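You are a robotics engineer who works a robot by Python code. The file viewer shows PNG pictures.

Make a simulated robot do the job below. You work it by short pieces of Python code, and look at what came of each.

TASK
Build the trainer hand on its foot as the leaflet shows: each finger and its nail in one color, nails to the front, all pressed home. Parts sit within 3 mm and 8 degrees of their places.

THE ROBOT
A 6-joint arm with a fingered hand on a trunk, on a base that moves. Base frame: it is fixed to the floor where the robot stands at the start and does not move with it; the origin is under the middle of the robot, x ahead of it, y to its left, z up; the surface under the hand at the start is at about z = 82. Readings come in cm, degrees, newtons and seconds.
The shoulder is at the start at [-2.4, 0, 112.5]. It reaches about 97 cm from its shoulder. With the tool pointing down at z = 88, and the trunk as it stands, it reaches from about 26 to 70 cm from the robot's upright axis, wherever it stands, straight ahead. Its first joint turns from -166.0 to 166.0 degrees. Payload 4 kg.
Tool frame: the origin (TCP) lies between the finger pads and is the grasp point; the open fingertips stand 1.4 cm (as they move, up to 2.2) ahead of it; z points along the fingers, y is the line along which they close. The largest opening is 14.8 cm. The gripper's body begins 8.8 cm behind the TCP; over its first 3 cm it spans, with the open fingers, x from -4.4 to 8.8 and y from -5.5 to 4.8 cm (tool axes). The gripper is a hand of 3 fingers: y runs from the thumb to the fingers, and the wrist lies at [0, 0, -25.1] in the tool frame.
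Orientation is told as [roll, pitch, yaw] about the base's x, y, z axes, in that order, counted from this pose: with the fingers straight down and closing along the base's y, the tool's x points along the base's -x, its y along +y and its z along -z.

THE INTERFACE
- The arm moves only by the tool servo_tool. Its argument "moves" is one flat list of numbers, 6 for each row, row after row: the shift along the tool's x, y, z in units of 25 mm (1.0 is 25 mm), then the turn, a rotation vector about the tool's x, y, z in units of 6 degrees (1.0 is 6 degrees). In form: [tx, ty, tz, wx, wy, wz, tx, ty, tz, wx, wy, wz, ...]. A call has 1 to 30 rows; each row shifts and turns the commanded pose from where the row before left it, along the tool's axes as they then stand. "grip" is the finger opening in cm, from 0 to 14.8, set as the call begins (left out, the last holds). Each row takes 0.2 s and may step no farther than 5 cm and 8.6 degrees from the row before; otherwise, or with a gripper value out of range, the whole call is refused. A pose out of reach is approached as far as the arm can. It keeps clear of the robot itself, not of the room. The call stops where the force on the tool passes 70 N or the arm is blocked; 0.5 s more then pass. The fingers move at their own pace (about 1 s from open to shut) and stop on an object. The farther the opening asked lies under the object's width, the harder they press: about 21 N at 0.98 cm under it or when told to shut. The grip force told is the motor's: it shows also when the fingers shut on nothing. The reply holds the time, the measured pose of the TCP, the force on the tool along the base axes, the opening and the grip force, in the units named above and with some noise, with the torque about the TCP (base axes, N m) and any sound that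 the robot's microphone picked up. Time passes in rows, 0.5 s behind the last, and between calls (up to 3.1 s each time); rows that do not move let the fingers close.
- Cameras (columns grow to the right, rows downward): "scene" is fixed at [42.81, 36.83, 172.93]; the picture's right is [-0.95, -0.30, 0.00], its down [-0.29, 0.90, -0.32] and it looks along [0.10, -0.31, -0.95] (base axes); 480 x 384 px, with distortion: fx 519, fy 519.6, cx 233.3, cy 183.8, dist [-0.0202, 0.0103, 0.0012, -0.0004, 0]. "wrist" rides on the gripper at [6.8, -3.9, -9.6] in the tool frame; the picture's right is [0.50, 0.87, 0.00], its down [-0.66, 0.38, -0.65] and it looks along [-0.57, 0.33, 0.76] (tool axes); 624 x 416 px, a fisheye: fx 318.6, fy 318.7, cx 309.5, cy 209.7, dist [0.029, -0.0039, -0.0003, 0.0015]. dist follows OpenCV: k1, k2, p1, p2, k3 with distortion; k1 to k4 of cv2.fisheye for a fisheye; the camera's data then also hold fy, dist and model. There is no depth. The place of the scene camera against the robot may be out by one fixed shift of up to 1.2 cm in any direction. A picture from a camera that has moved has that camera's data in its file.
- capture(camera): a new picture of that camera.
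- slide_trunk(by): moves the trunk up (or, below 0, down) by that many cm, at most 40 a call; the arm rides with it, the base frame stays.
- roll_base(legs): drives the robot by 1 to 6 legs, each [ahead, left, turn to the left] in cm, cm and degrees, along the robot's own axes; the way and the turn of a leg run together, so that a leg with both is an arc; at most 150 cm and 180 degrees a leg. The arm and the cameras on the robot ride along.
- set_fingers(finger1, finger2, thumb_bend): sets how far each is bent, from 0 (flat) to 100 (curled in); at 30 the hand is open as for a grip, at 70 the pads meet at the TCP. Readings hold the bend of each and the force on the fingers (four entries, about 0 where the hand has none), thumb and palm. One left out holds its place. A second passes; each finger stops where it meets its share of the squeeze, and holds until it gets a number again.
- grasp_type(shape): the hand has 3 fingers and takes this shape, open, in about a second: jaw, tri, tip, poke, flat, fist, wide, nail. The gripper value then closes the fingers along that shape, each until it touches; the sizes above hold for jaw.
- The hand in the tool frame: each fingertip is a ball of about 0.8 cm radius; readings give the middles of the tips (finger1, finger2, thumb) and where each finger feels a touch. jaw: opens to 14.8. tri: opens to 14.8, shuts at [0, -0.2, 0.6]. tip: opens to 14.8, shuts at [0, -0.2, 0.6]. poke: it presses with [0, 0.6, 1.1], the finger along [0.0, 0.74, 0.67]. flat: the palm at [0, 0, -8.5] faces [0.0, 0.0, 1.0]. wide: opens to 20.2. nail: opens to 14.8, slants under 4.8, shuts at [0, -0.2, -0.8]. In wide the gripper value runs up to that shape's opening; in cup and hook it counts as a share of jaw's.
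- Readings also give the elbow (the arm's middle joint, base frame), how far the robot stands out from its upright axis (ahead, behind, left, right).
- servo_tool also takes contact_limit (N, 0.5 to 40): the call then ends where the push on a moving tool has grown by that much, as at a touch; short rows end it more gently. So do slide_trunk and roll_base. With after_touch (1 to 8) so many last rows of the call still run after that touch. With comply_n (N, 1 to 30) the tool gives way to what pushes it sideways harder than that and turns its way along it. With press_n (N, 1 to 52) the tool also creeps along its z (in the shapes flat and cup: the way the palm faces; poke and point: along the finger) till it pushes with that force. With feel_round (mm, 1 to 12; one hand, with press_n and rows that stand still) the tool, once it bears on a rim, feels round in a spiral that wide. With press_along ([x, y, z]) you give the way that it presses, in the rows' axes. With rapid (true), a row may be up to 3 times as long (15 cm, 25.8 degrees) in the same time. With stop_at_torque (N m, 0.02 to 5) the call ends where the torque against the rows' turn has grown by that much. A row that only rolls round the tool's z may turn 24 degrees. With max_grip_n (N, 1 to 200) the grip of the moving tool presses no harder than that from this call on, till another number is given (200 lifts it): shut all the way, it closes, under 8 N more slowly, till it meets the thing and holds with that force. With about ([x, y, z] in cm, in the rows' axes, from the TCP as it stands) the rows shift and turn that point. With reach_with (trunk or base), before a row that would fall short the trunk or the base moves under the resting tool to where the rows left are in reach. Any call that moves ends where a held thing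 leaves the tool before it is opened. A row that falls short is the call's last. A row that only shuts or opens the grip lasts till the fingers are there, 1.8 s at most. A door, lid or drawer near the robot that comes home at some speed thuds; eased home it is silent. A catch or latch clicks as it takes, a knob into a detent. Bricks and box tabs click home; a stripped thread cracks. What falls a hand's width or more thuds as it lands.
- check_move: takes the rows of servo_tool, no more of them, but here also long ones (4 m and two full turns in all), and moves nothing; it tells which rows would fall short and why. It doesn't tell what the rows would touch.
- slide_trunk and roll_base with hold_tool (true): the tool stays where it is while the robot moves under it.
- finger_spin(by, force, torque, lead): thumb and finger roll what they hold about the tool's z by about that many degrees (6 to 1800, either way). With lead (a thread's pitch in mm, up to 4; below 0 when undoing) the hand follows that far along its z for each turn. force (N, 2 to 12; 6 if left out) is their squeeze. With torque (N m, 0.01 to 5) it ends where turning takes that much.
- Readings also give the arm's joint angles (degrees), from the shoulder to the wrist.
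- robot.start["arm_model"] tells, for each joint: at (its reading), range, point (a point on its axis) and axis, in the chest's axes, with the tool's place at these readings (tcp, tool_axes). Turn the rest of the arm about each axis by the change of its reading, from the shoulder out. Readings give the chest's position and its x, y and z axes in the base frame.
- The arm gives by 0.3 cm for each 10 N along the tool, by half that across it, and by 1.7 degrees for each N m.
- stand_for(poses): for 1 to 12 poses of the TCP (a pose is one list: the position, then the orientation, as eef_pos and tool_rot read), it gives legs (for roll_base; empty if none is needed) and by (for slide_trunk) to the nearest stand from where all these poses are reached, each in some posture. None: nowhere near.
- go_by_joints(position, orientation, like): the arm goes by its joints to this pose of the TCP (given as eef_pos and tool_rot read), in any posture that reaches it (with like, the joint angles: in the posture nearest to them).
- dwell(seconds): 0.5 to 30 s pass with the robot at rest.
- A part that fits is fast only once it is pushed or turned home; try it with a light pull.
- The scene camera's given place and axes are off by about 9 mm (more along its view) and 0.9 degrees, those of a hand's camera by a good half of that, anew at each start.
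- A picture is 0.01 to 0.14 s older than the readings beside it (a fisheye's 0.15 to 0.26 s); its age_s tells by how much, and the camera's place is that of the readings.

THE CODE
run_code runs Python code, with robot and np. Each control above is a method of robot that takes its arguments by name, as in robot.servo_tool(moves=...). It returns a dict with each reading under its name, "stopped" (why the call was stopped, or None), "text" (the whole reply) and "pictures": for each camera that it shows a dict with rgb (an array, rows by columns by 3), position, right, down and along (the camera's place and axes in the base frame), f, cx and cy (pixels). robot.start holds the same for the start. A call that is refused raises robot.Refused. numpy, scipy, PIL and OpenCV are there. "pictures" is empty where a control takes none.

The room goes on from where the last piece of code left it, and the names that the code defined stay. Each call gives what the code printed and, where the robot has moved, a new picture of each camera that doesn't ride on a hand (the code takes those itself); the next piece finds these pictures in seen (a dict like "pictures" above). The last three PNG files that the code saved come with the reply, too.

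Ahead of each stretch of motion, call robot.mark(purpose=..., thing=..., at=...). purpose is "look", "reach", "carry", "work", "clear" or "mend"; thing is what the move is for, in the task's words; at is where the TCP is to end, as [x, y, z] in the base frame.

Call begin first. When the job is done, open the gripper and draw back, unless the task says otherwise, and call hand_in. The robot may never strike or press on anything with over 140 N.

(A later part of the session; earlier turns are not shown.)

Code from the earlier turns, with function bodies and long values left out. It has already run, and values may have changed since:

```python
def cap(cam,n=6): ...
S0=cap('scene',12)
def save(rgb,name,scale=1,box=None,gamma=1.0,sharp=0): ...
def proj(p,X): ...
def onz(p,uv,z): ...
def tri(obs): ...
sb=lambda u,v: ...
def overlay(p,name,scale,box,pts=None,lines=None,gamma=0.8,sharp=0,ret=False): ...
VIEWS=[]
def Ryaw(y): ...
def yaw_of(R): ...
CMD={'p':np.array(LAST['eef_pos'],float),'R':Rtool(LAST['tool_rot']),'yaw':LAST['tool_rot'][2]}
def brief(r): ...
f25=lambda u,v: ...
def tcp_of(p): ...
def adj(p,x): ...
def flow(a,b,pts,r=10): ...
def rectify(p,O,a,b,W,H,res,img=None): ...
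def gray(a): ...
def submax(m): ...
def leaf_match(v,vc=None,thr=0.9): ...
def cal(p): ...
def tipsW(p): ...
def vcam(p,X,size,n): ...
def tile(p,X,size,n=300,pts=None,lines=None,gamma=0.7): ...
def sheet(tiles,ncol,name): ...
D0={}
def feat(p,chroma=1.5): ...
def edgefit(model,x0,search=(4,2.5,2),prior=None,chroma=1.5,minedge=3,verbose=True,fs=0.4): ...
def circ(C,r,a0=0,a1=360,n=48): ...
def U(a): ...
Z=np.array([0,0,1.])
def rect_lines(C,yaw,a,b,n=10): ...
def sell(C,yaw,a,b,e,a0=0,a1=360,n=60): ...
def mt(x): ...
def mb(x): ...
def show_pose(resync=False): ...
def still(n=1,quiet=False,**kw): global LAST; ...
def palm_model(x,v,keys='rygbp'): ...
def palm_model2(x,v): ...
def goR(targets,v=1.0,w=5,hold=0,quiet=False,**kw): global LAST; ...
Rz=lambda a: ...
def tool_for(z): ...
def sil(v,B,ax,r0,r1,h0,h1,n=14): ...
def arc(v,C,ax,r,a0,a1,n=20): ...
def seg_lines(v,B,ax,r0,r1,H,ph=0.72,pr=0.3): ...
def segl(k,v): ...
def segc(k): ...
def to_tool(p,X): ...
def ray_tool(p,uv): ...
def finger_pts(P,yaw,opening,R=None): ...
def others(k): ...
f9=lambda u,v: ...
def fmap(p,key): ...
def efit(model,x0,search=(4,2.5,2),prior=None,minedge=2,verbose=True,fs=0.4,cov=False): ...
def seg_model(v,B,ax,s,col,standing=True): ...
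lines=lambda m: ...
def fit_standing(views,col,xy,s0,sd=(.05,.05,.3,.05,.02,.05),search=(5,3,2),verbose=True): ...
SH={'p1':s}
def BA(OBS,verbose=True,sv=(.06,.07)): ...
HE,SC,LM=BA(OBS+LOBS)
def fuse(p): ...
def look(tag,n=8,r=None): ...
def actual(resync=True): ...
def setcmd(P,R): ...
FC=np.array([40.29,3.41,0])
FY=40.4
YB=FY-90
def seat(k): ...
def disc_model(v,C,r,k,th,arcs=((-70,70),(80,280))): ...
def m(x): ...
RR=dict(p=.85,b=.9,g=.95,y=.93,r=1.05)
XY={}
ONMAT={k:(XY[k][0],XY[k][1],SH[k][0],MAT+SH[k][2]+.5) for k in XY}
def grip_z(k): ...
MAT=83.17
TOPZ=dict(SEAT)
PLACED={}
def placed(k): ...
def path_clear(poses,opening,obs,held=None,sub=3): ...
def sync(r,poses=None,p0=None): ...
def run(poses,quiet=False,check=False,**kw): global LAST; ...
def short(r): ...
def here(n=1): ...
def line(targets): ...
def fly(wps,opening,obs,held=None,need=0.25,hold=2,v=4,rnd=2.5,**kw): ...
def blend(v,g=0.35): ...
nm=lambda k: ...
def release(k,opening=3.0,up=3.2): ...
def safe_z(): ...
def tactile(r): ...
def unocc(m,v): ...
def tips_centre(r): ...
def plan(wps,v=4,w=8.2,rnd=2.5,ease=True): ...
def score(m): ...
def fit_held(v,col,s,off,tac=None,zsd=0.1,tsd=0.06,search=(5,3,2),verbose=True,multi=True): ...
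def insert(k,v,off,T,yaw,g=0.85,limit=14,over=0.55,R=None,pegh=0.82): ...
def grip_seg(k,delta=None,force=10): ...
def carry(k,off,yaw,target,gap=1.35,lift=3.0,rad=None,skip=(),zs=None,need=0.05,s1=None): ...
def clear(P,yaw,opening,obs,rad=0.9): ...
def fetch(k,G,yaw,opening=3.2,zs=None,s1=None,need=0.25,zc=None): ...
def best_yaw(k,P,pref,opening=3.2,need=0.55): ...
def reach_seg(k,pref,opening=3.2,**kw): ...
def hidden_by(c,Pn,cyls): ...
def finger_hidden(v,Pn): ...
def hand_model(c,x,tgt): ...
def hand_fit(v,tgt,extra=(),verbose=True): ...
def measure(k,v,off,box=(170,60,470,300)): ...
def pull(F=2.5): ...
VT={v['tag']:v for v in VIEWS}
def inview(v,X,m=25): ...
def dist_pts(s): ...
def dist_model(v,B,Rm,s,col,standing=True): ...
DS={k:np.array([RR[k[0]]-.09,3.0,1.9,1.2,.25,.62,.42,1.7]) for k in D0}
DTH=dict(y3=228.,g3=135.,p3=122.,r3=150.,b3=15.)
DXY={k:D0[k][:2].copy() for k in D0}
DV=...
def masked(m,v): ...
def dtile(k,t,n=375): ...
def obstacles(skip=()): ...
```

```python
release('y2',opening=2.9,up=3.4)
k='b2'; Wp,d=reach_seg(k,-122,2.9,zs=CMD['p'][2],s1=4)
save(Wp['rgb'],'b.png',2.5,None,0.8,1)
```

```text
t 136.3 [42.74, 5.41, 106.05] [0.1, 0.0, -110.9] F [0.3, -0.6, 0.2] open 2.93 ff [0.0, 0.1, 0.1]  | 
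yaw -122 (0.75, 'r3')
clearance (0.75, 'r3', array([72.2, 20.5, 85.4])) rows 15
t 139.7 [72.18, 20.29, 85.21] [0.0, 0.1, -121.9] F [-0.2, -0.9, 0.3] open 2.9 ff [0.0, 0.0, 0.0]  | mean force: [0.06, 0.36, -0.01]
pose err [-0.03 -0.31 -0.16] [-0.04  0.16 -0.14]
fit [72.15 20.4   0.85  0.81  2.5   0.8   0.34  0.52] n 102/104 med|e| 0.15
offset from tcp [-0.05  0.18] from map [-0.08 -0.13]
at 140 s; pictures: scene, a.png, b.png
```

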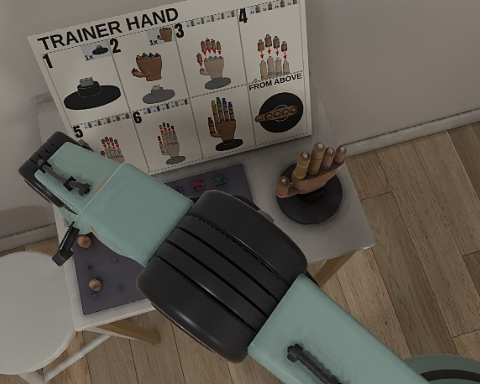

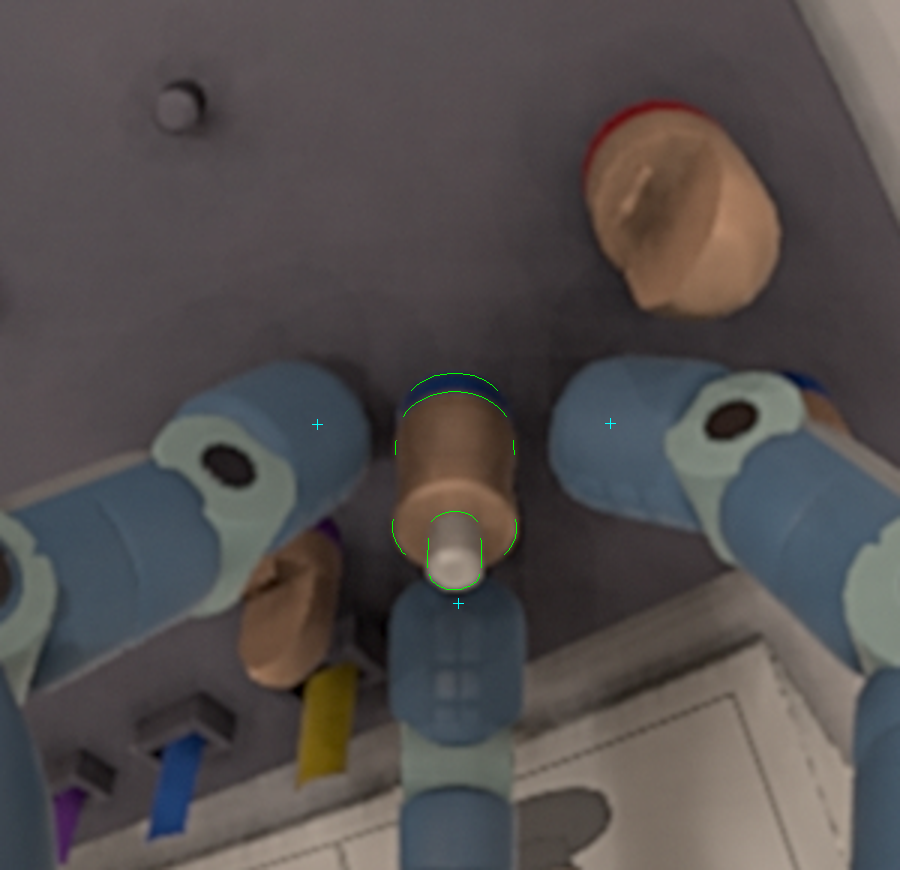

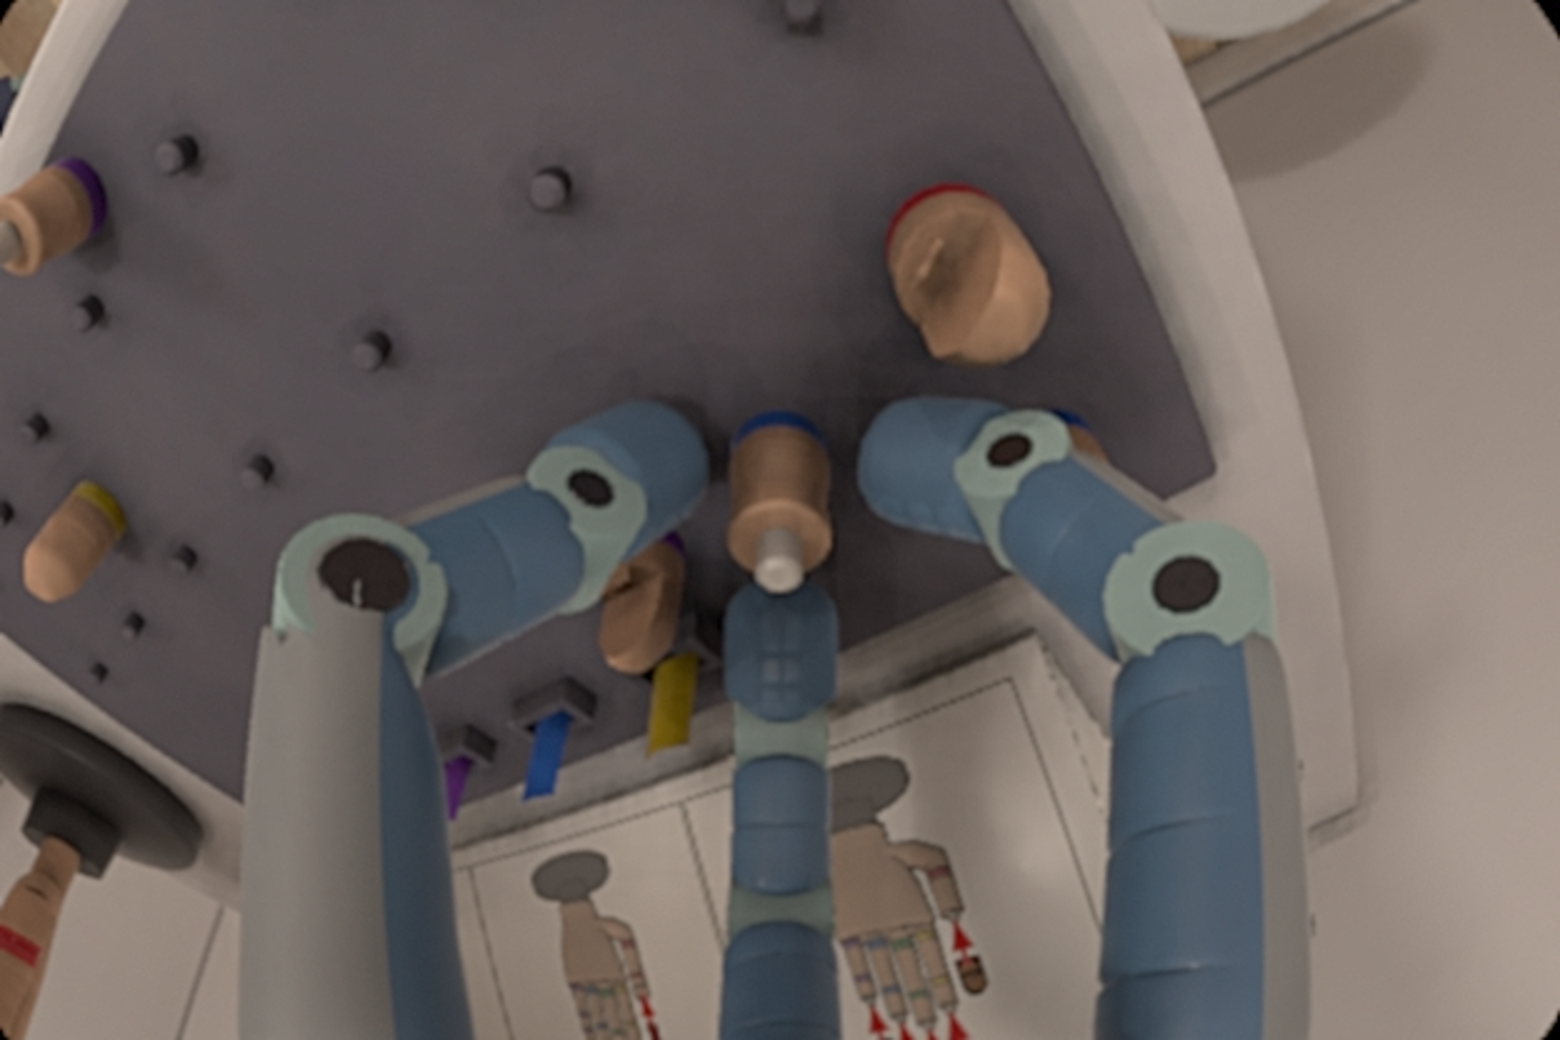

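```python
for i,j in enumerate(('gn','rn','pn','bn','yn')): ONMAT[j]=(56.45+3.35*i,6.35+2.19*i,.6,86.8)
Wg,off=grip_seg(k,d)
Wh=carry(k,off,YB,seat(k[0])-U(FY)*0.15,gap=1.6)
off,T=measure(k,Wh,off)
for y in (YB-5,YB,YB+5): print('finger clearance at home',y,clear(seat(k[0])-Ryaw(y)@off,y,1.4,obstacles(skip=(k,'Fb')),0.8))
```

```text
t 142.0 [72.22, 20.48, 85.3] [0.0, 0.1, -121.9] F [0.2, -0.2, -0.2] open 1.48 ff [8.9, 8.5, 7.9]  | mean force: [-0.45, -0.43, 0.13] | touch: [[0.73, 0.32, 0.65], [-0.74, 0.27, 0.6], [-0.08, -1.04, 0.51]]
held [-0.09 -0.12  2.04  0.35  1.05] score 54
in tool [-0.1  -0.15  2.04] [ 0.01  0.02 -1.  ] tactile centre [ 0.02 -0.14]
pose err [ 0.02 -0.09  0.03] [-0.01  0.14 -0.08]
clearance (0.12, 'Fg', array([ 39.4,   2.8, 104.6])) rows 18
t 143.9 [63.33, 15.68, 97.05] [0.5, -0.3, -96.9] F [0.4, -0.2, -0.3] open 0.18 ff [0.0, 0.0, 0.1] STOP stopped in row 8: the held thing left the tool; the commande | heard: thud
Traceback (most recent call last):
  File "code73", line 5, in <module>
    off,T=measure(k,Wh,off)
          ~~~~~~~^^^^^^^^^^
  File "code63", line 29, in measure
    c=cal(v); P,R=tcp_of(v); tc=(tactile(v['read'])[:2]+tips_centre(v['read']))/2
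                                 ~~~~~~~~~~~~~~~~~~^^^^
TypeError: 'NoneType' object is not subscriptable
at 144 s; pictures: scene
```

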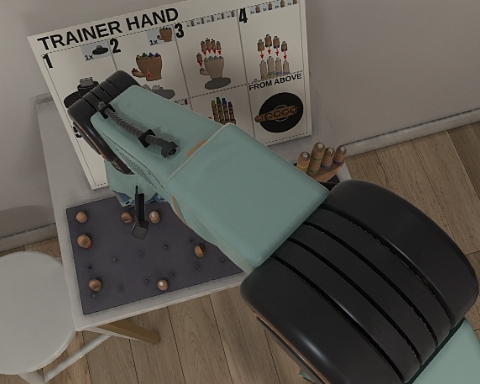

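```python
LAST=robot.dwell(seconds=0.8); short(LAST)
Wd=look('drop',10); save(Wd['rgb'],'a.png',2.5,None,0.8,1)
Sd=cap('scene',10); save(Sd['rgb'],'b.png',7,(60,155,280,320),0.7)
print(Wg['read']['fingertips'],Wg['read']['bend'],Wh['read']['fingertips'])
```

```text
t 144.7 [63.22, 15.83, 97.13] [0.5, -0.2, -96.9] F [0.3, -0.3, -0.4] open 0.01 ff [0.0, 0.1, 0.0]  | mean force: [0.0, -0.25, -0.2]
[[1.18, 0.6, 0.6], [-1.13, 0.6, 0.53], [0.01, -1.47, 0.47]] [68.0, 68.0, 65.0] [[0.78, 0.39, 0.66], [-0.7, 0.36, 0.54], [-0.06, -1.17, 0.62]]
at 145 s; pictures: scene, a.png, b.png
```

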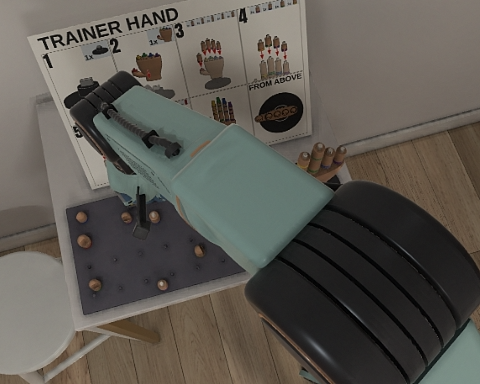

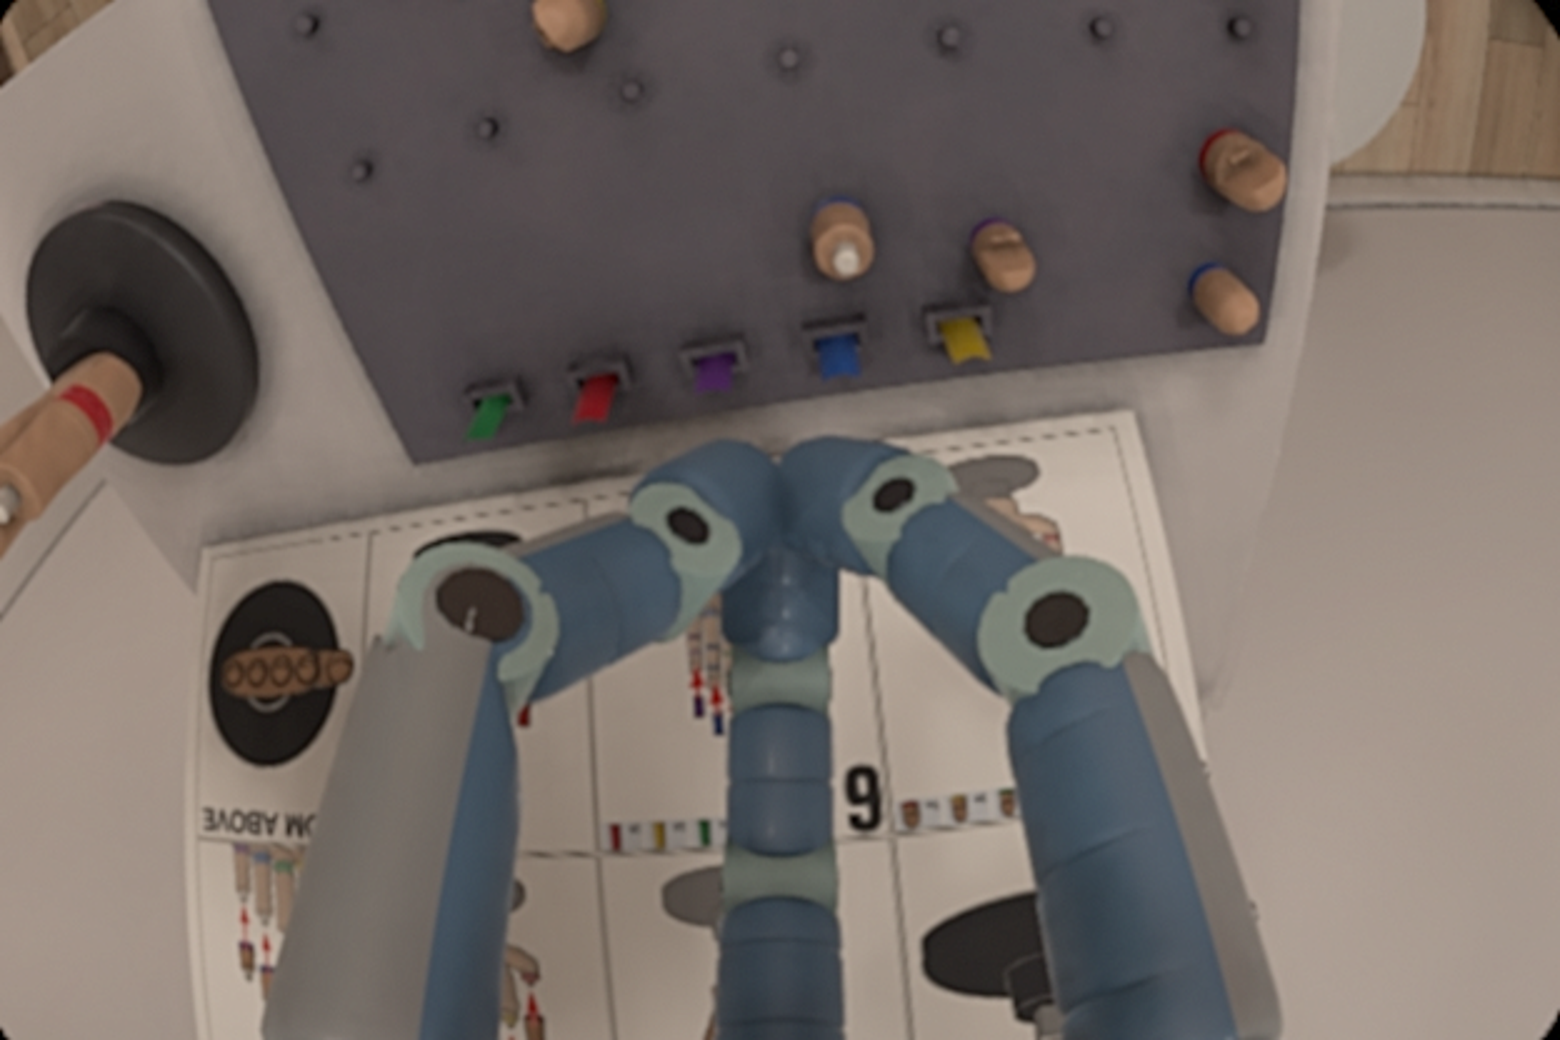

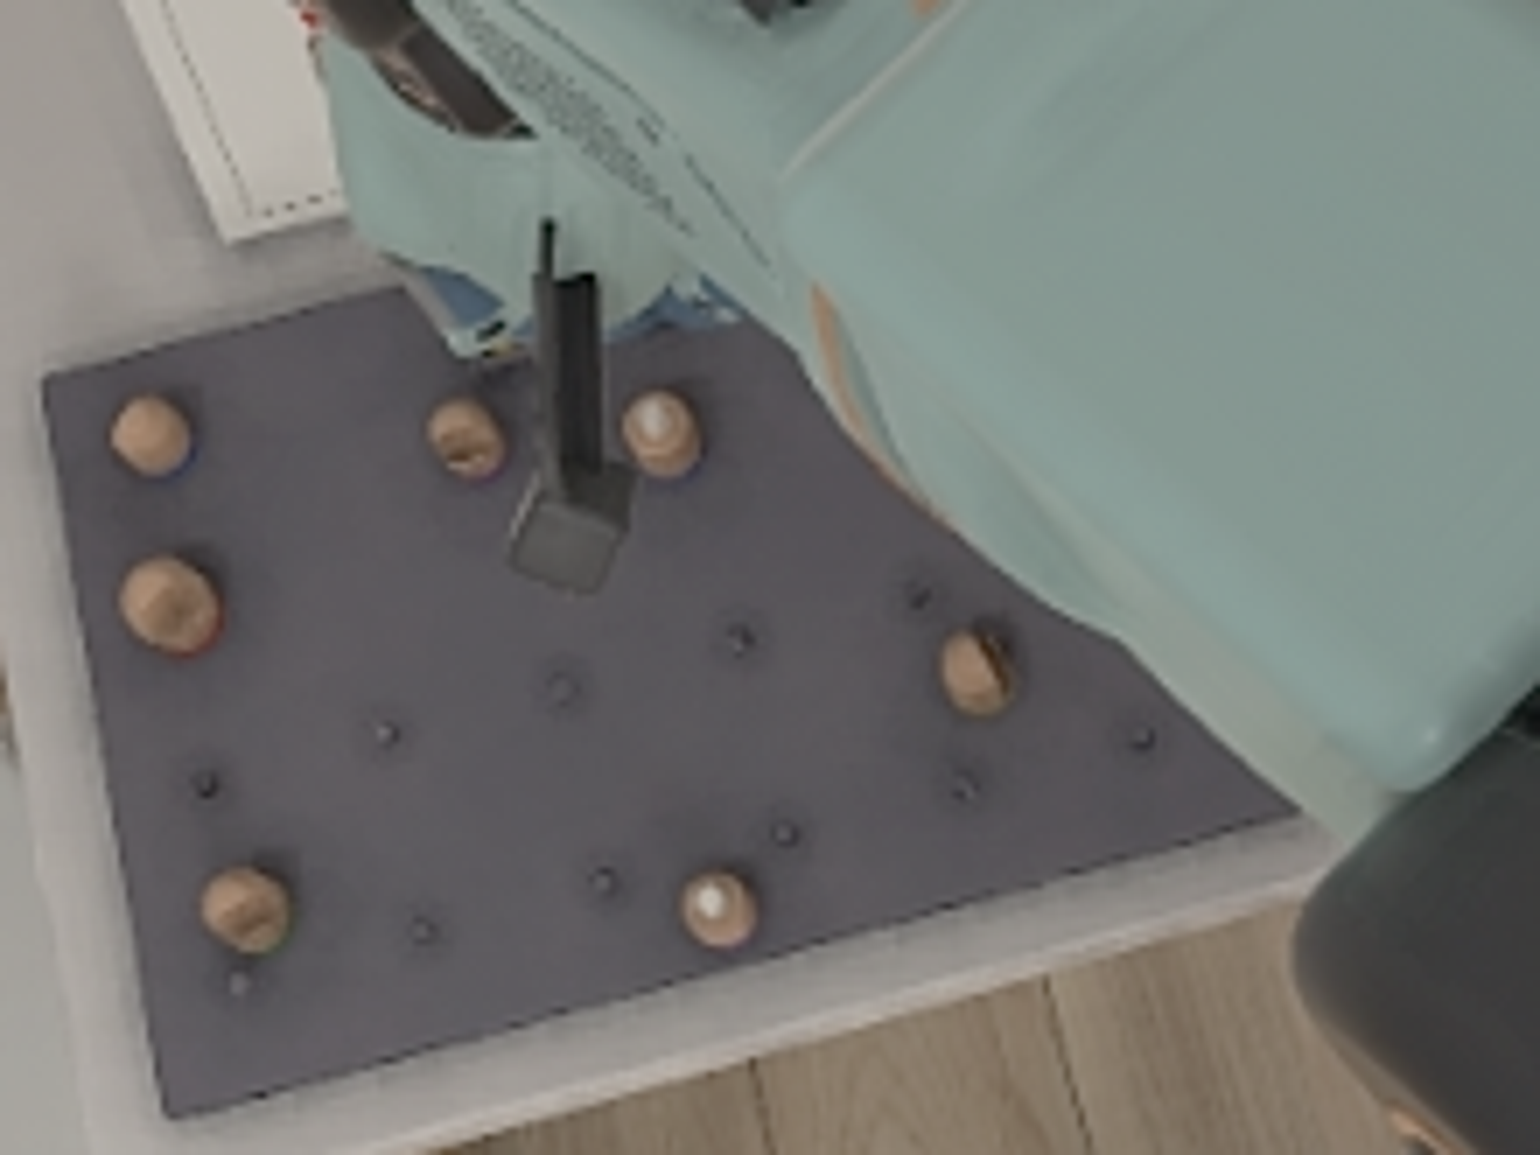

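```python
k='b2'; X,e=tri([(cal(Wd),f25(845,261)),(cal(Sd),sb(651,420))]); print(X,e)
xy,s=fit_standing([Wd,Sd],'b',X[:2],SH[k],sd=(.003,.003,.02,.002,.001,.003),search=(3,2,1.5)); XY[k]=xy
ONMAT[k]=(*xy,.85,MAT+3.3); G=np.r_[xy,MAT+1.2+0.6]
print([(y,clear(G,y,2.9,obstacles(skip=(k,)))) for y in range(-130,-20,10)])
for j in ('gn','rn','pn','bn','yn'): print(j,proj(cal(Wd),[*ONMAT[j][:2],MAT+.5])*2.5)
```

```text
[64.56 16.93 87.26] [np.float64(0.02190371491193601), np.float64(0.02190371491195089)]
fit [64.85 16.57  0.85  0.81  2.5   0.8   0.34  0.52] n 182/208 med|e| 0.25
[(-130, (0.21, 'p3t')), (-120, (0.16, 'bn')), (-110, (-0.42, 'bn')), (-100, (-0.88, 'bn')), (-90, (-0.84, 'bn')), (-80, (-0.35, 'bn')), (-70, (0.24, 'bn')), (-60, (0.34, 'yn')), (-50, (0.04, 'yn')), (-40, (0.08, 'yn')), (-30, (0.46, 'yn'))]
gn [[498.41 403.07]]
rn [[603.21 382.84]]
pn [[717.22 362.95]]
bn [[836.89 344.41]]
yn [[957.49 328.13]]
at 145 s; pictures: none, as the robot has not moved
```

```python
VT={v['tag']:v for v in VIEWS}; Sd['tag']='scene'
sheet([tile(v,np.r_[xy,MAT+1.5],5,500,lines=lines(seg_model(cal(v),np.r_[xy,MAT],Z,SH['b2'],'b'))) for v in (Wd,Sd)],2,'a.png')
NP={j:np.array([*ONMAT[j][:2],MAT+1.6]) for j in ('gn','rn','pn','bn','yn')}
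sheet([tile(VT[t],NP[j],5,375) for j,t in (('gn','g2_pre'),('gn','palm_pressed'),('rn','y1_pre'),('pn','palm_pre'),('pn','r1_pre'),('bn','palm_pre'),('bn','r1_pre'),('bn','b2_pre'),('yn','b2_pre'),('yn','drop'),('gn','p1_hover'),('rn','start'))],4,'b.png')
```

```text
at 145 s; pictures: a.png, b.png
```

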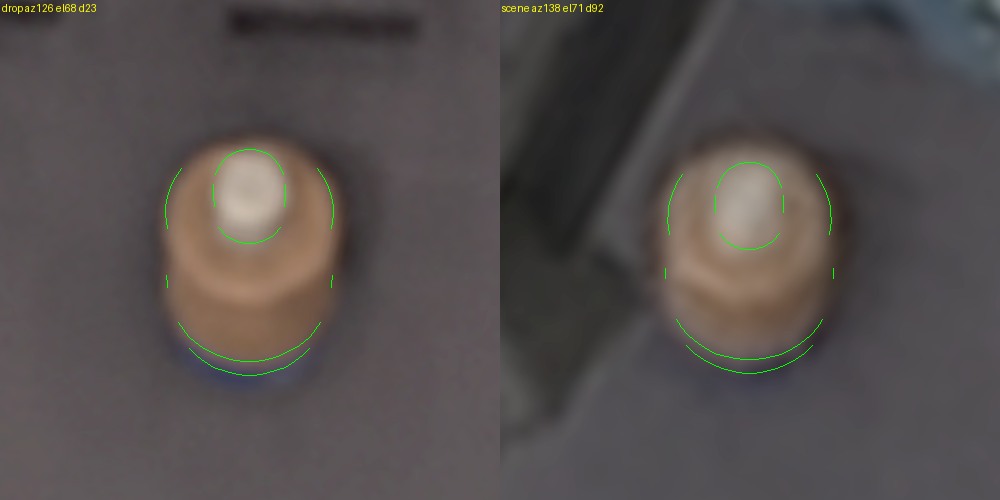

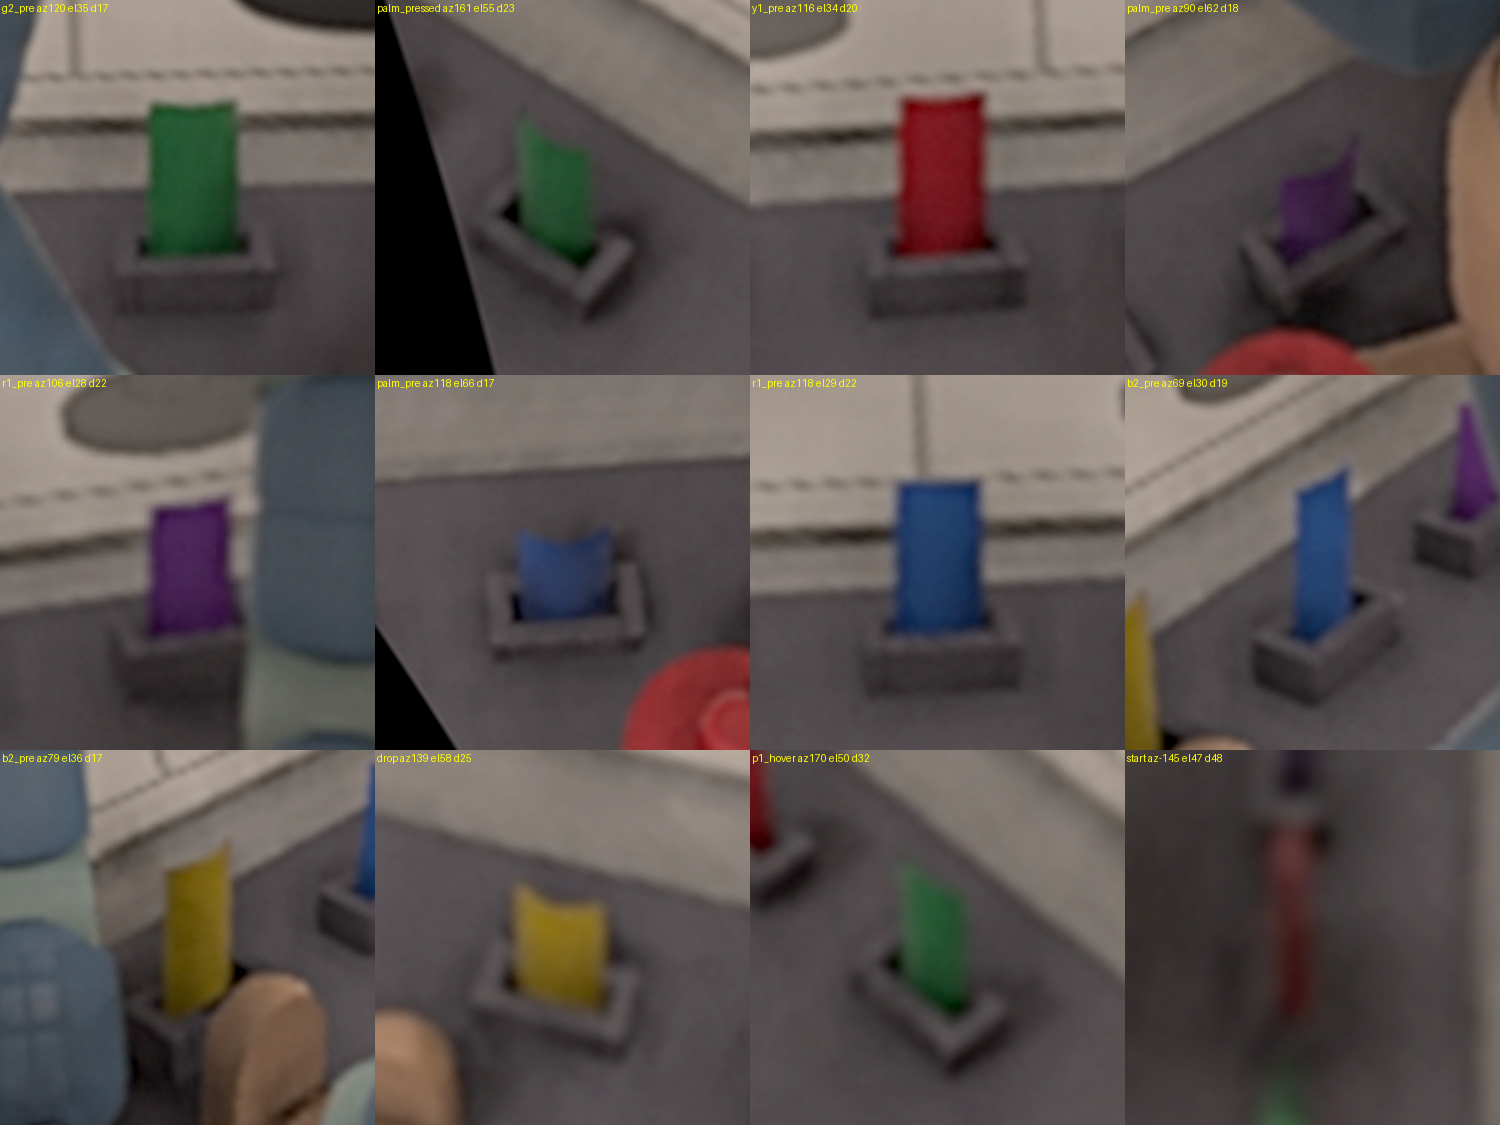

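```python
NA=33.2
for j in NP:
    c=NP[j]; ONMAT.pop(j,None)
    for sgn,t in ((1,'a'),(-1,'b')): q=c+U(NA)*.35*sgn; ONMAT[j+t]=(q[0],q[1],.25,86.25)
    ONMAT[j+'h']=(c[0],c[1],1.0,83.9)
k='b2'; G=np.r_[XY[k],MAT+1.2+0.6]
print([(y,clear(G,y,2.9,obstacles(skip=(k,)))) for y in range(-80,-20,5)])
robot.mark(purpose='mend',thing=nm(k),at=G.tolist())
setcmd(*actual(False))
fly([(G+Z*5,-62),(G,-62)],2.9,obstacles(skip=(k,)),need=0.4,grip=2.9,v=3)
Wp=look('b2_pre2',8); blend(Wp)
xy,s=fit_standing([Wp],k[0],XY[k],SH[k],sd=(.01,.01,.03,.01,.01,.01),search=(5,2.5,2))
d=xy-tcp_of(Wp)[0][:2]; print('offset from tcp',d,'from map',xy-XY[k]); XY[k]=xy
overlay(cal(Wp),'a.png',3,(160,40,460,330),tipsW(Wp),lines(seg_model(cal(Wp),np.r_[xy,MAT],Z,s,k[0])),sharp=1)
```

```text
[(-80, (-0.17, 'bna')), (-75, (0.07, 'bna')), (-70, (0.33, 'bna')), (-65, (0.55, 'bnh')), (-60, (0.62, 'ynb')), (-55, (0.49, 'ynb')), (-50, (0.44, 'ynb')), (-45, (0.47, 'ynb')), (-40, (0.58, 'ynb')), (-35, (0.76, 'ynb')), (-30, (0.57, 'p3')), (-25, (0.41, 'p3'))]
clearance (0.65, 'bnh', array([64.8, 16.6, 85. ])) rows 8
t 146.9 [64.91, 16.76, 84.97] [0.2, 0.1, -62.3] F [-0.1, 0.1, 0.5] open 2.95 ff [0.0, 0.1, 0.1]  | mean force: [0.62, -0.51, -0.13]
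pose err [ 0.13  0.16 -0.02] [-0.17  0.16  0.25]
fit [64.94 16.61  0.86  0.82  2.53  0.8   0.35  0.53] n 104/104 med|e| 0.25
offset from tcp [-0.04 -0.12] from map [0.09 0.04]
at 147 s; pictures: scene, a.png
```

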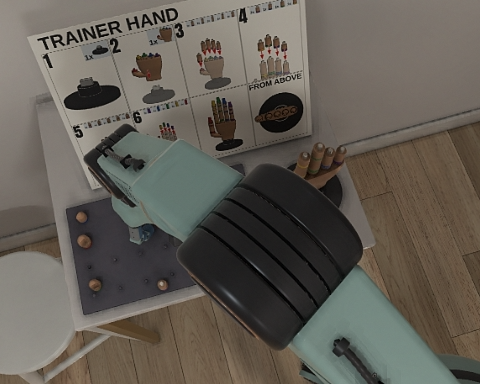

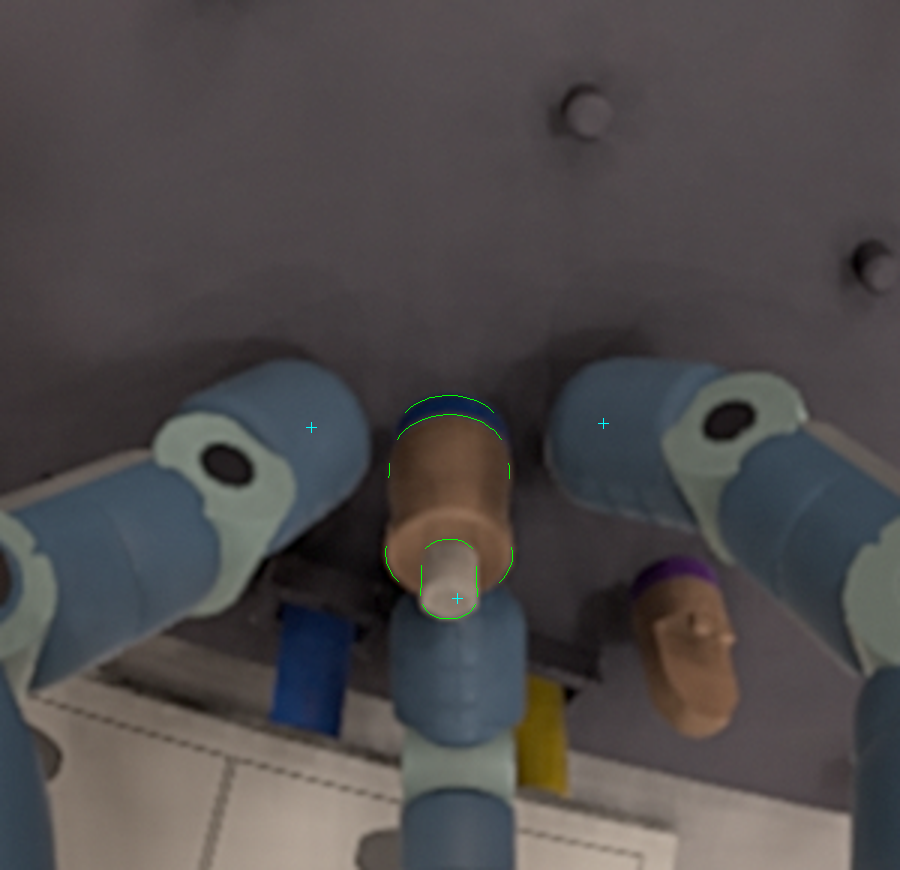

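```python
Wg,off=grip_seg(k,None,force=10)
print(LAST['grasp_force'],LAST['fingertips'],LAST['bend'])
robot.mark(purpose='carry',thing=nm(k),at=(seat('b')+Z*off[2]).tolist())
r=run(line([(CMD['p']+Z*0.6,CMD['R'],0.3),(CMD['p']+Z*2.0,CMD['R'],0.7)])); print(LAST['grasp_force'],LAST['fingertips'],LAST['bend'])
v=look('b2_lift',6); B,ax=fit_held(v,'b',SH[k],off,tips_centre(LAST),0.15); print(to_tool(v,B))
```

```text
t 148.7 [64.91, 16.75, 84.97] [0.2, 0.1, -62.3] F [0.7, 0.3, -0.4] open 1.29 ff [9.1, 8.7, 8.7]  | mean force: [0.32, 0.04, -0.37] | touch: [[0.78, 0.4, 0.65], [-0.7, 0.42, 0.57], [0.07, -0.85, 0.61]]
held [-0.02  0.05  1.7   0.11  1.28] score 54
in tool [-0.02  0.02  1.7 ] [ 0.    0.02 -1.  ] tactile centre [0.01 0.01]
pose err [ 0.08  0.1  -0.01] [-0.11  0.1   0.17]
9.7 [[1.18, 0.69, 0.62], [-1.24, 0.65, 0.52], [-0.08, -1.34, 0.44]] [67.0, 67.0, 66.0]
t 150.0 [64.92, 16.5, 86.96] [0.2, 0.1, -62.3] F [-1.0, -0.5, 0.6] open 1.29 ff [9.0, 8.6, 8.8]  | touch: [[0.78, 0.41, 0.6], [-0.72, 0.4, 0.63], [0.16, -0.88, 0.57]]
10.2 [[1.18, 0.69, 0.62], [-1.26, 0.61, 0.64], [-0.08, -1.34, 0.44]] [67.0, 67.0, 66.0]
held [-0.03  0.06  1.7   0.13  0.76] score 55
[-0.03  0.04  1.7 ]
at 150 s; pictures: scene
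```

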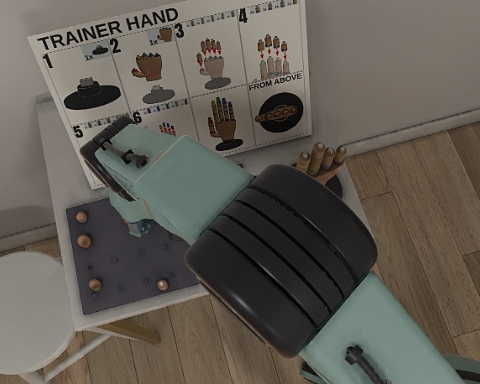

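```python
def carry(k,off,yaw,target,gap=1.6,lift=3.0,rad=None,skip=(),zs=None,need=0.05,s1=None,v=2.8,slow=True,R=None):
    Hv=target+Z*gap-Ryaw(yaw)@off; robot.mark(purpose='carry',thing=nm(k),at=(Hv-Z*gap).tolist())
    p=CMD['p'].copy(); y0=CMD['yaw']; zs=zs or max(max(TOPZ.values())+0.85+max(off[2],1.4)+0.7,Hv[2]+1.5)
    d=(Hv-p)*[1,1,0]; L=np.linalg.norm(d); d/=L; s1=s1 or min(max(10.5-(Hv-FC)@U(FY),2.5),L*0.7)
    b=np.r_[Hv[:2],zs]-d*s1; c=np.r_[Hv[:2],zs]
    wps=[(p+Z*(lift+2),y0),(b,yaw+(y0-yaw)*min(s1/L,.15)),(c,yaw),(Hv,yaw)]
    pre=[(p+Z*h,CMD['R'].copy()) for h in (0.2,0.55,1.0)] if slow else []
    CMD['p']=p+Z*(1.0 if slow else 0); poses,y=plan(wps,v,6.5,2); CMD['p']=p; poses=pre+poses
    cl=path_clear(poses,max(LAST['opening'],0.5)+.3,obstacles(skip=(k,)+tuple(skip)),(off[2],rad or SH[k][0])); print('clearance',cl,'rows',len(poses))
    if cl[0]<need: raise RuntimeError('too close')
    r=run(poses+[poses[-1]]*2,check=True)
    if r['stopped']: raise RuntimeError('stopped')
    return look(k+'_hover',8)
Wh=carry(k,off,YB,seat(k[0])-U(FY)*0.15,lift=1.5,slow=False)
off,T=measure(k,Wh,off)
for y in (YB-5,YB,YB+5): print('finger clearance at home',y,clear(seat(k[0])-Ryaw(y)@off,y,1.4,obstacles(skip=(k,'Fb')),0.8))
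```

```text
clearance (0.28, 'Fg', array([ 39.3,   2.6, 104.5])) rows 18
t 154.1 [39.01, 2.49, 104.05] [0.2, 0.1, -49.5] F [0.7, -0.2, 0.8] open 1.33 ff [9.1, 8.5, 8.7]  | mean force: [-0.01, -0.32, -0.67] | touch: [[0.83, 0.42, 0.57], [-0.77, 0.47, 0.52], [0.11, -0.78, 0.62]]
held [-0.01  0.06  1.68  0.05  0.5 ] score 55
in tool [-0.01  0.05  1.68] [ 0.    0.01 -1.  ] tactile [0.01 0.04]
fit [ 0.06 -0.06 -0.  ] n 184/430 med|e| 0.44
B [ 39.11   2.51 102.4 ] seat [ 39.51   2.64 100.64] move [ 0.4   0.13 -1.76] pose err [-0.24 -0.12  0.13]
finger clearance at home -54.6 (0.16, 'Fg')
finger clearance at home -49.6 (0.27, 'Fg')
finger clearance at home -44.6 (0.15, 'Fg')
at 154 s; pictures: scene, b.png
```

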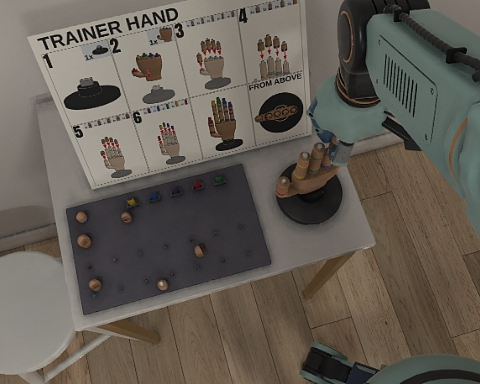

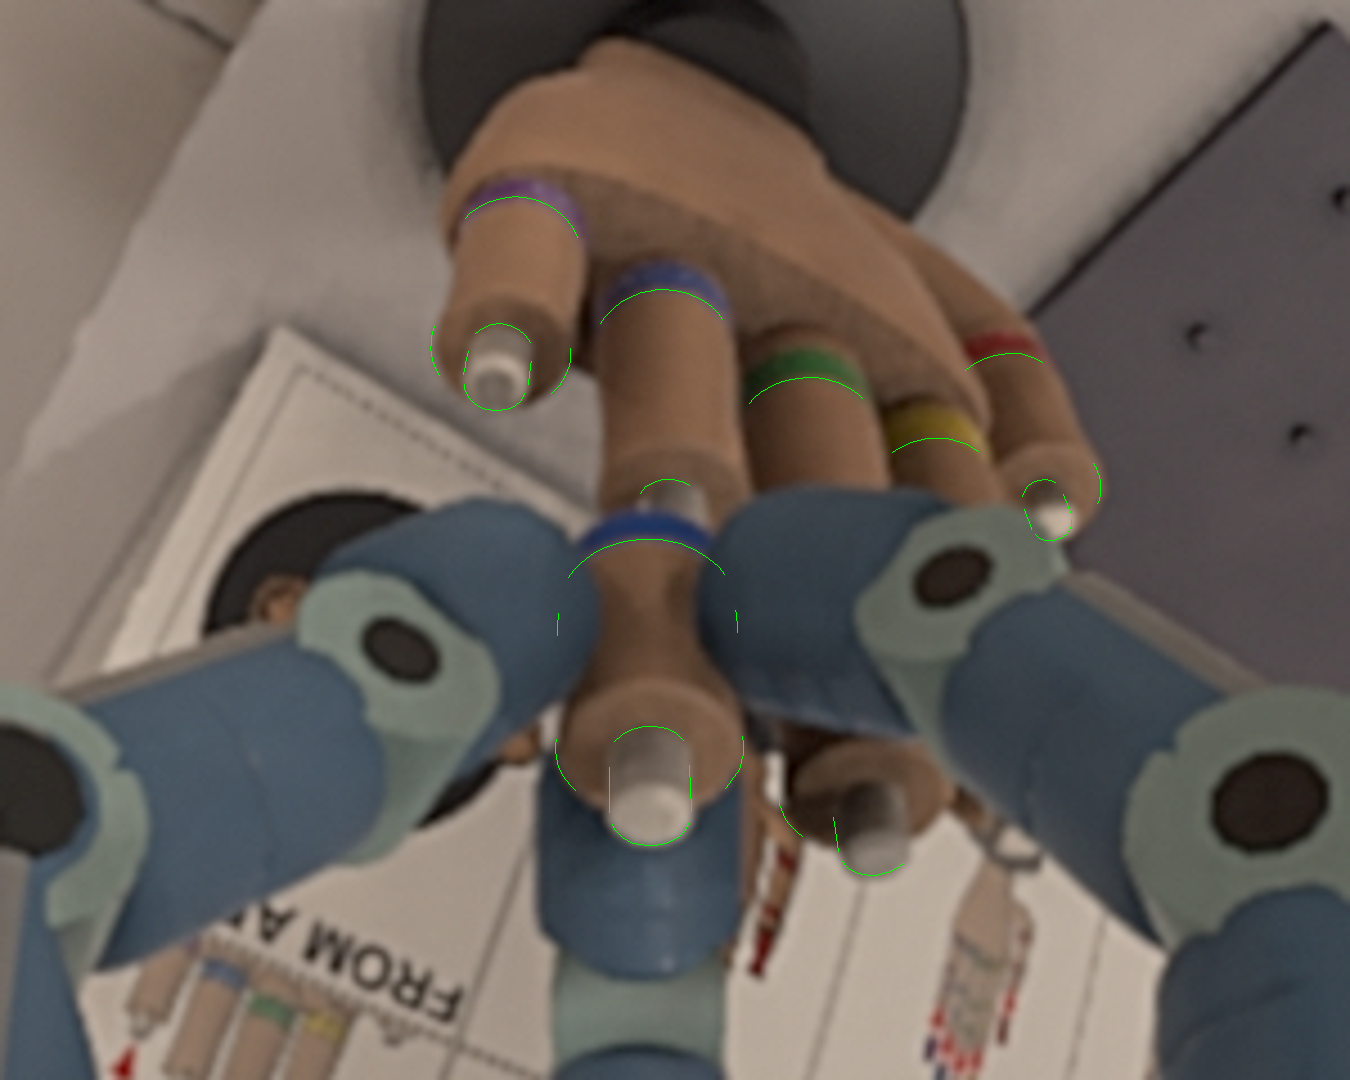

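```python
r=insert(k,Wh,off,T+[0.01,0.05,0],YB,g=0.7,limit=14,over=0.5)
if 'snap' in r['text']: pull(); P,R=show_pose(); print(P+R@off)
```

```text
t 156.1 [39.53, 2.59, 102.79] [0.2, 0.1, -49.5] F [0.7, 0.4, -1.5] open 1.46 ff [9.2, 7.7, 8.6] STOP stopped in row 7: the force on the tool changed by as much a | touch: [[0.75, 0.38, 0.43], [-0.71, 0.38, 0.5], [0.06, -0.84, 0.5]]
z over expected home 0.52
at 156 s; pictures: scene
```

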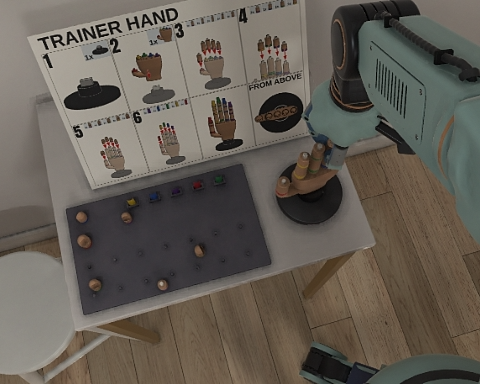

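```python
Wq=look('b2_in',8); print(tcp_of(Wq)[0],CMD['p'],T-Ryaw(YB)@off)
off2,T2=measure(k,Wq,off,box=(200,90,440,290))
```

```text
[ 39.58   2.62 102.84] [ 39.64   2.75 102.84] [ 39.47   2.62 102.32]
held [ 0.    0.05  1.62 -3.    0.72] score 54
in tool [0.05 0.04 1.62] [-0.05  0.01 -1.  ] tactile [ 0.02 -0.01]
fit [0.1  0.05 0.03] n 190/430 med|e| 0.41
B [ 39.57   2.69 101.22] seat [ 39.56   2.75 100.67] move [-0.02  0.06 -0.55] pose err [-0.07 -0.13  0.  ]
at 156 s; pictures: b.png
```

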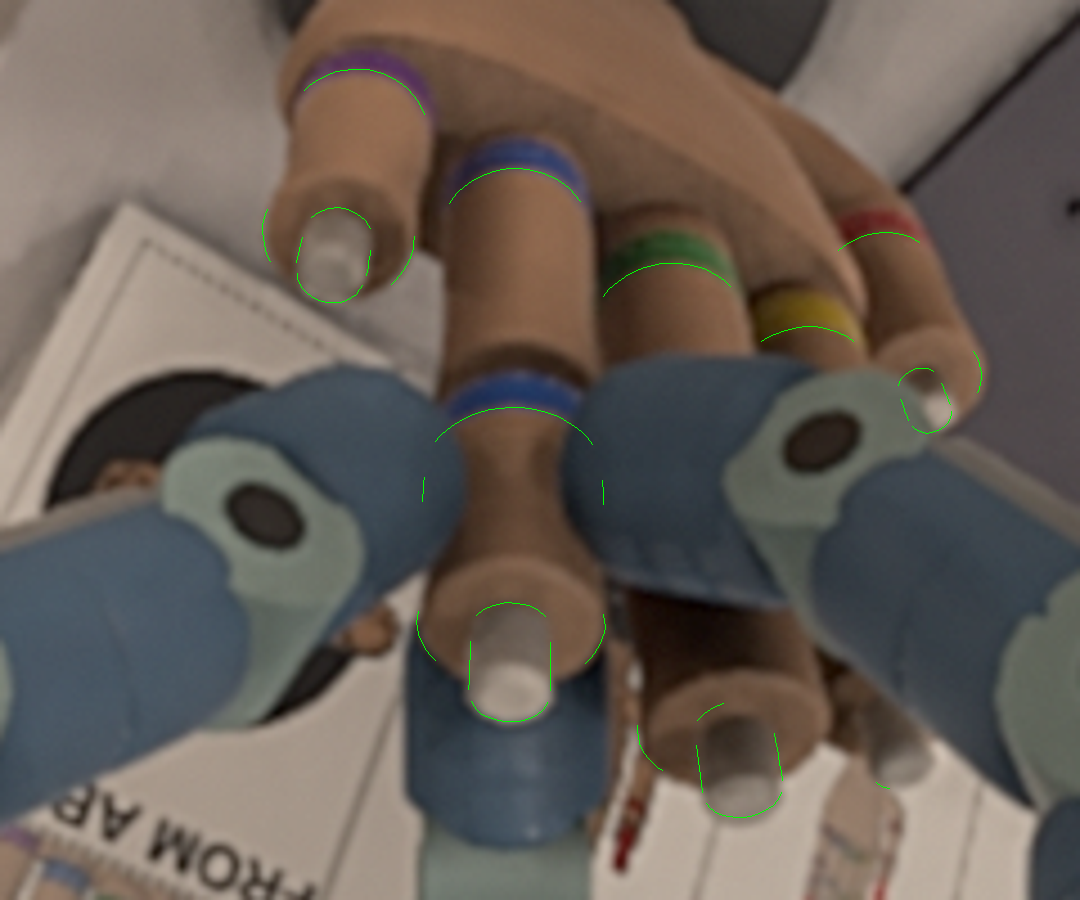

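```python
q=CMD['p']+np.array([-0.1,0.07,0])
r=run(line([(q,CMD['R'],0.3),(q-Z*1.1,CMD['R'],0.22)]),contact_limit=17)
show_pose()
if 'snap' in r['text']: pull(); P,R=show_pose(); print(P+R@off)
```

```text
t 157.7 [39.36, 2.66, 102.24] [0.0, -0.2, -49.5] F [0.1, -1.6, 9.6] open 1.44 ff [10.7, 10.5, 10.8]  | touch: [[0.86, 0.52, 0.47], [-0.72, 0.48, 0.5], [0.0, -0.89, 0.51]] | heard: snap
tcp [ 39.36   2.69 102.17] [  0.06  -0.17 -49.48]
t 158.8 [39.53, 2.72, 102.19] [0.2, -0.1, -49.5] F [-0.6, -0.7, -0.8] open 1.42 ff [9.0, 8.3, 8.8]  | mean force: [-0.93, -0.59, -1.05] | touch: [[0.74, 0.52, 0.56], [-0.67, 0.48, 0.59], [0.11, -0.85, 0.53]]
tcp [ 39.51   2.65 102.29] [  0.13  -0.05 -49.52]
[ 39.56   2.67 100.62]
at 159 s; pictures: scene
```

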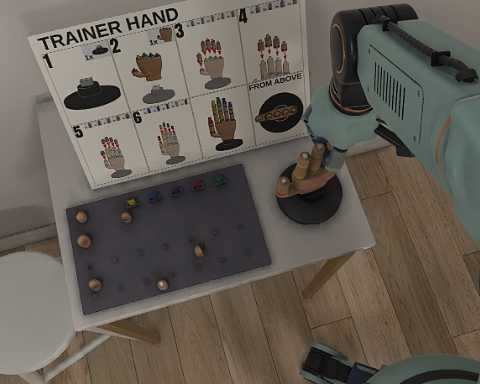

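```python
placed('b2')
for i in range(1,8): ONMAT['P%d'%i]=(*LM['pin%d'%i][:2],.28,MAT+.6)
for i,q in enumerate([(72.68,28.0),(72.15,20.45),(64.45,24.65),(59.1,21.35),(53.85,15.8),(51.12,19.95),(47.32,17.5),(50.87,10.32)]): ONMAT['Q%d'%i]=(*q,.28,MAT+.6)
for i,uv in enumerate([(740,638),(920,594),(562,688)]): q=onz(cal(S0),sb(*uv),MAT+.4); ONMAT['R%d'%i]=(q[0],q[1],.28,MAT+.6); print(q)
def grip_z(k): return MAT+max(1.05,SH[k][2]-1.3)+0.6
k='p2'; G=np.r_[XY[k],grip_z(k)]; print([(y,clear(G,y,2.7,obstacles(skip=(k,)))) for y in range(-80,-20,10)])
release('b2',opening=2.7,up=3.8)
def best_yaw(k,P,pref,opening=3.2,need=0.55):
    ob=obstacles(skip=(k,)); c=[(abs(y-pref),y,clear(P,y,opening,ob)) for y in np.arange(pref-60,pref+61,5)]
    ok=[t for t in c if t[2][0]>=min(need,0.35)]
    return (min(ok) if ok else max(c,key=lambda t:t[2][0]))[1:]
Wp,d=reach_seg(k,YB,2.7)
```

```text
[61.39 20.7  83.57]
[57.5  18.27 83.57]
[65.16 23.23 83.57]
[(-80, (1.07, 'P3')), (-70, (0.92, 'P3')), (-60, (0.58, 'P3')), (-50, (0.23, 'P3')), (-40, (-0.1, 'P3')), (-30, (-0.36, 'P3'))]
t 161.1 [39.31, 2.85, 106.29] [0.2, -0.1, -49.5] F [0.5, 0.2, 0.0] open 2.85 ff [0.1, 0.0, 0.0]  | 
yaw -54.599999999999994 (0.39, 'P3')
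clearance (0.39, 'P3', array([59.4, 27.2, 84.8])) rows 15
t 164.6 [59.15, 27.09, 84.73] [0.0, -0.1, -54.4] F [0.4, 0.5, 0.1] open 2.85 ff [0.0, 0.0, 0.0]  | mean force: [-0.05, -0.31, -0.14]
pose err [-0.26 -0.11 -0.06] [-0.04 -0.05 -0.24]
fit [59.45 27.11  0.82  0.75  1.91  0.79  0.34  0.52] n 104/104 med|e| 0.15
offset from tcp [0.31 0.02] from map [ 0.05 -0.08]
at 165 s; pictures: scene, a.png
```

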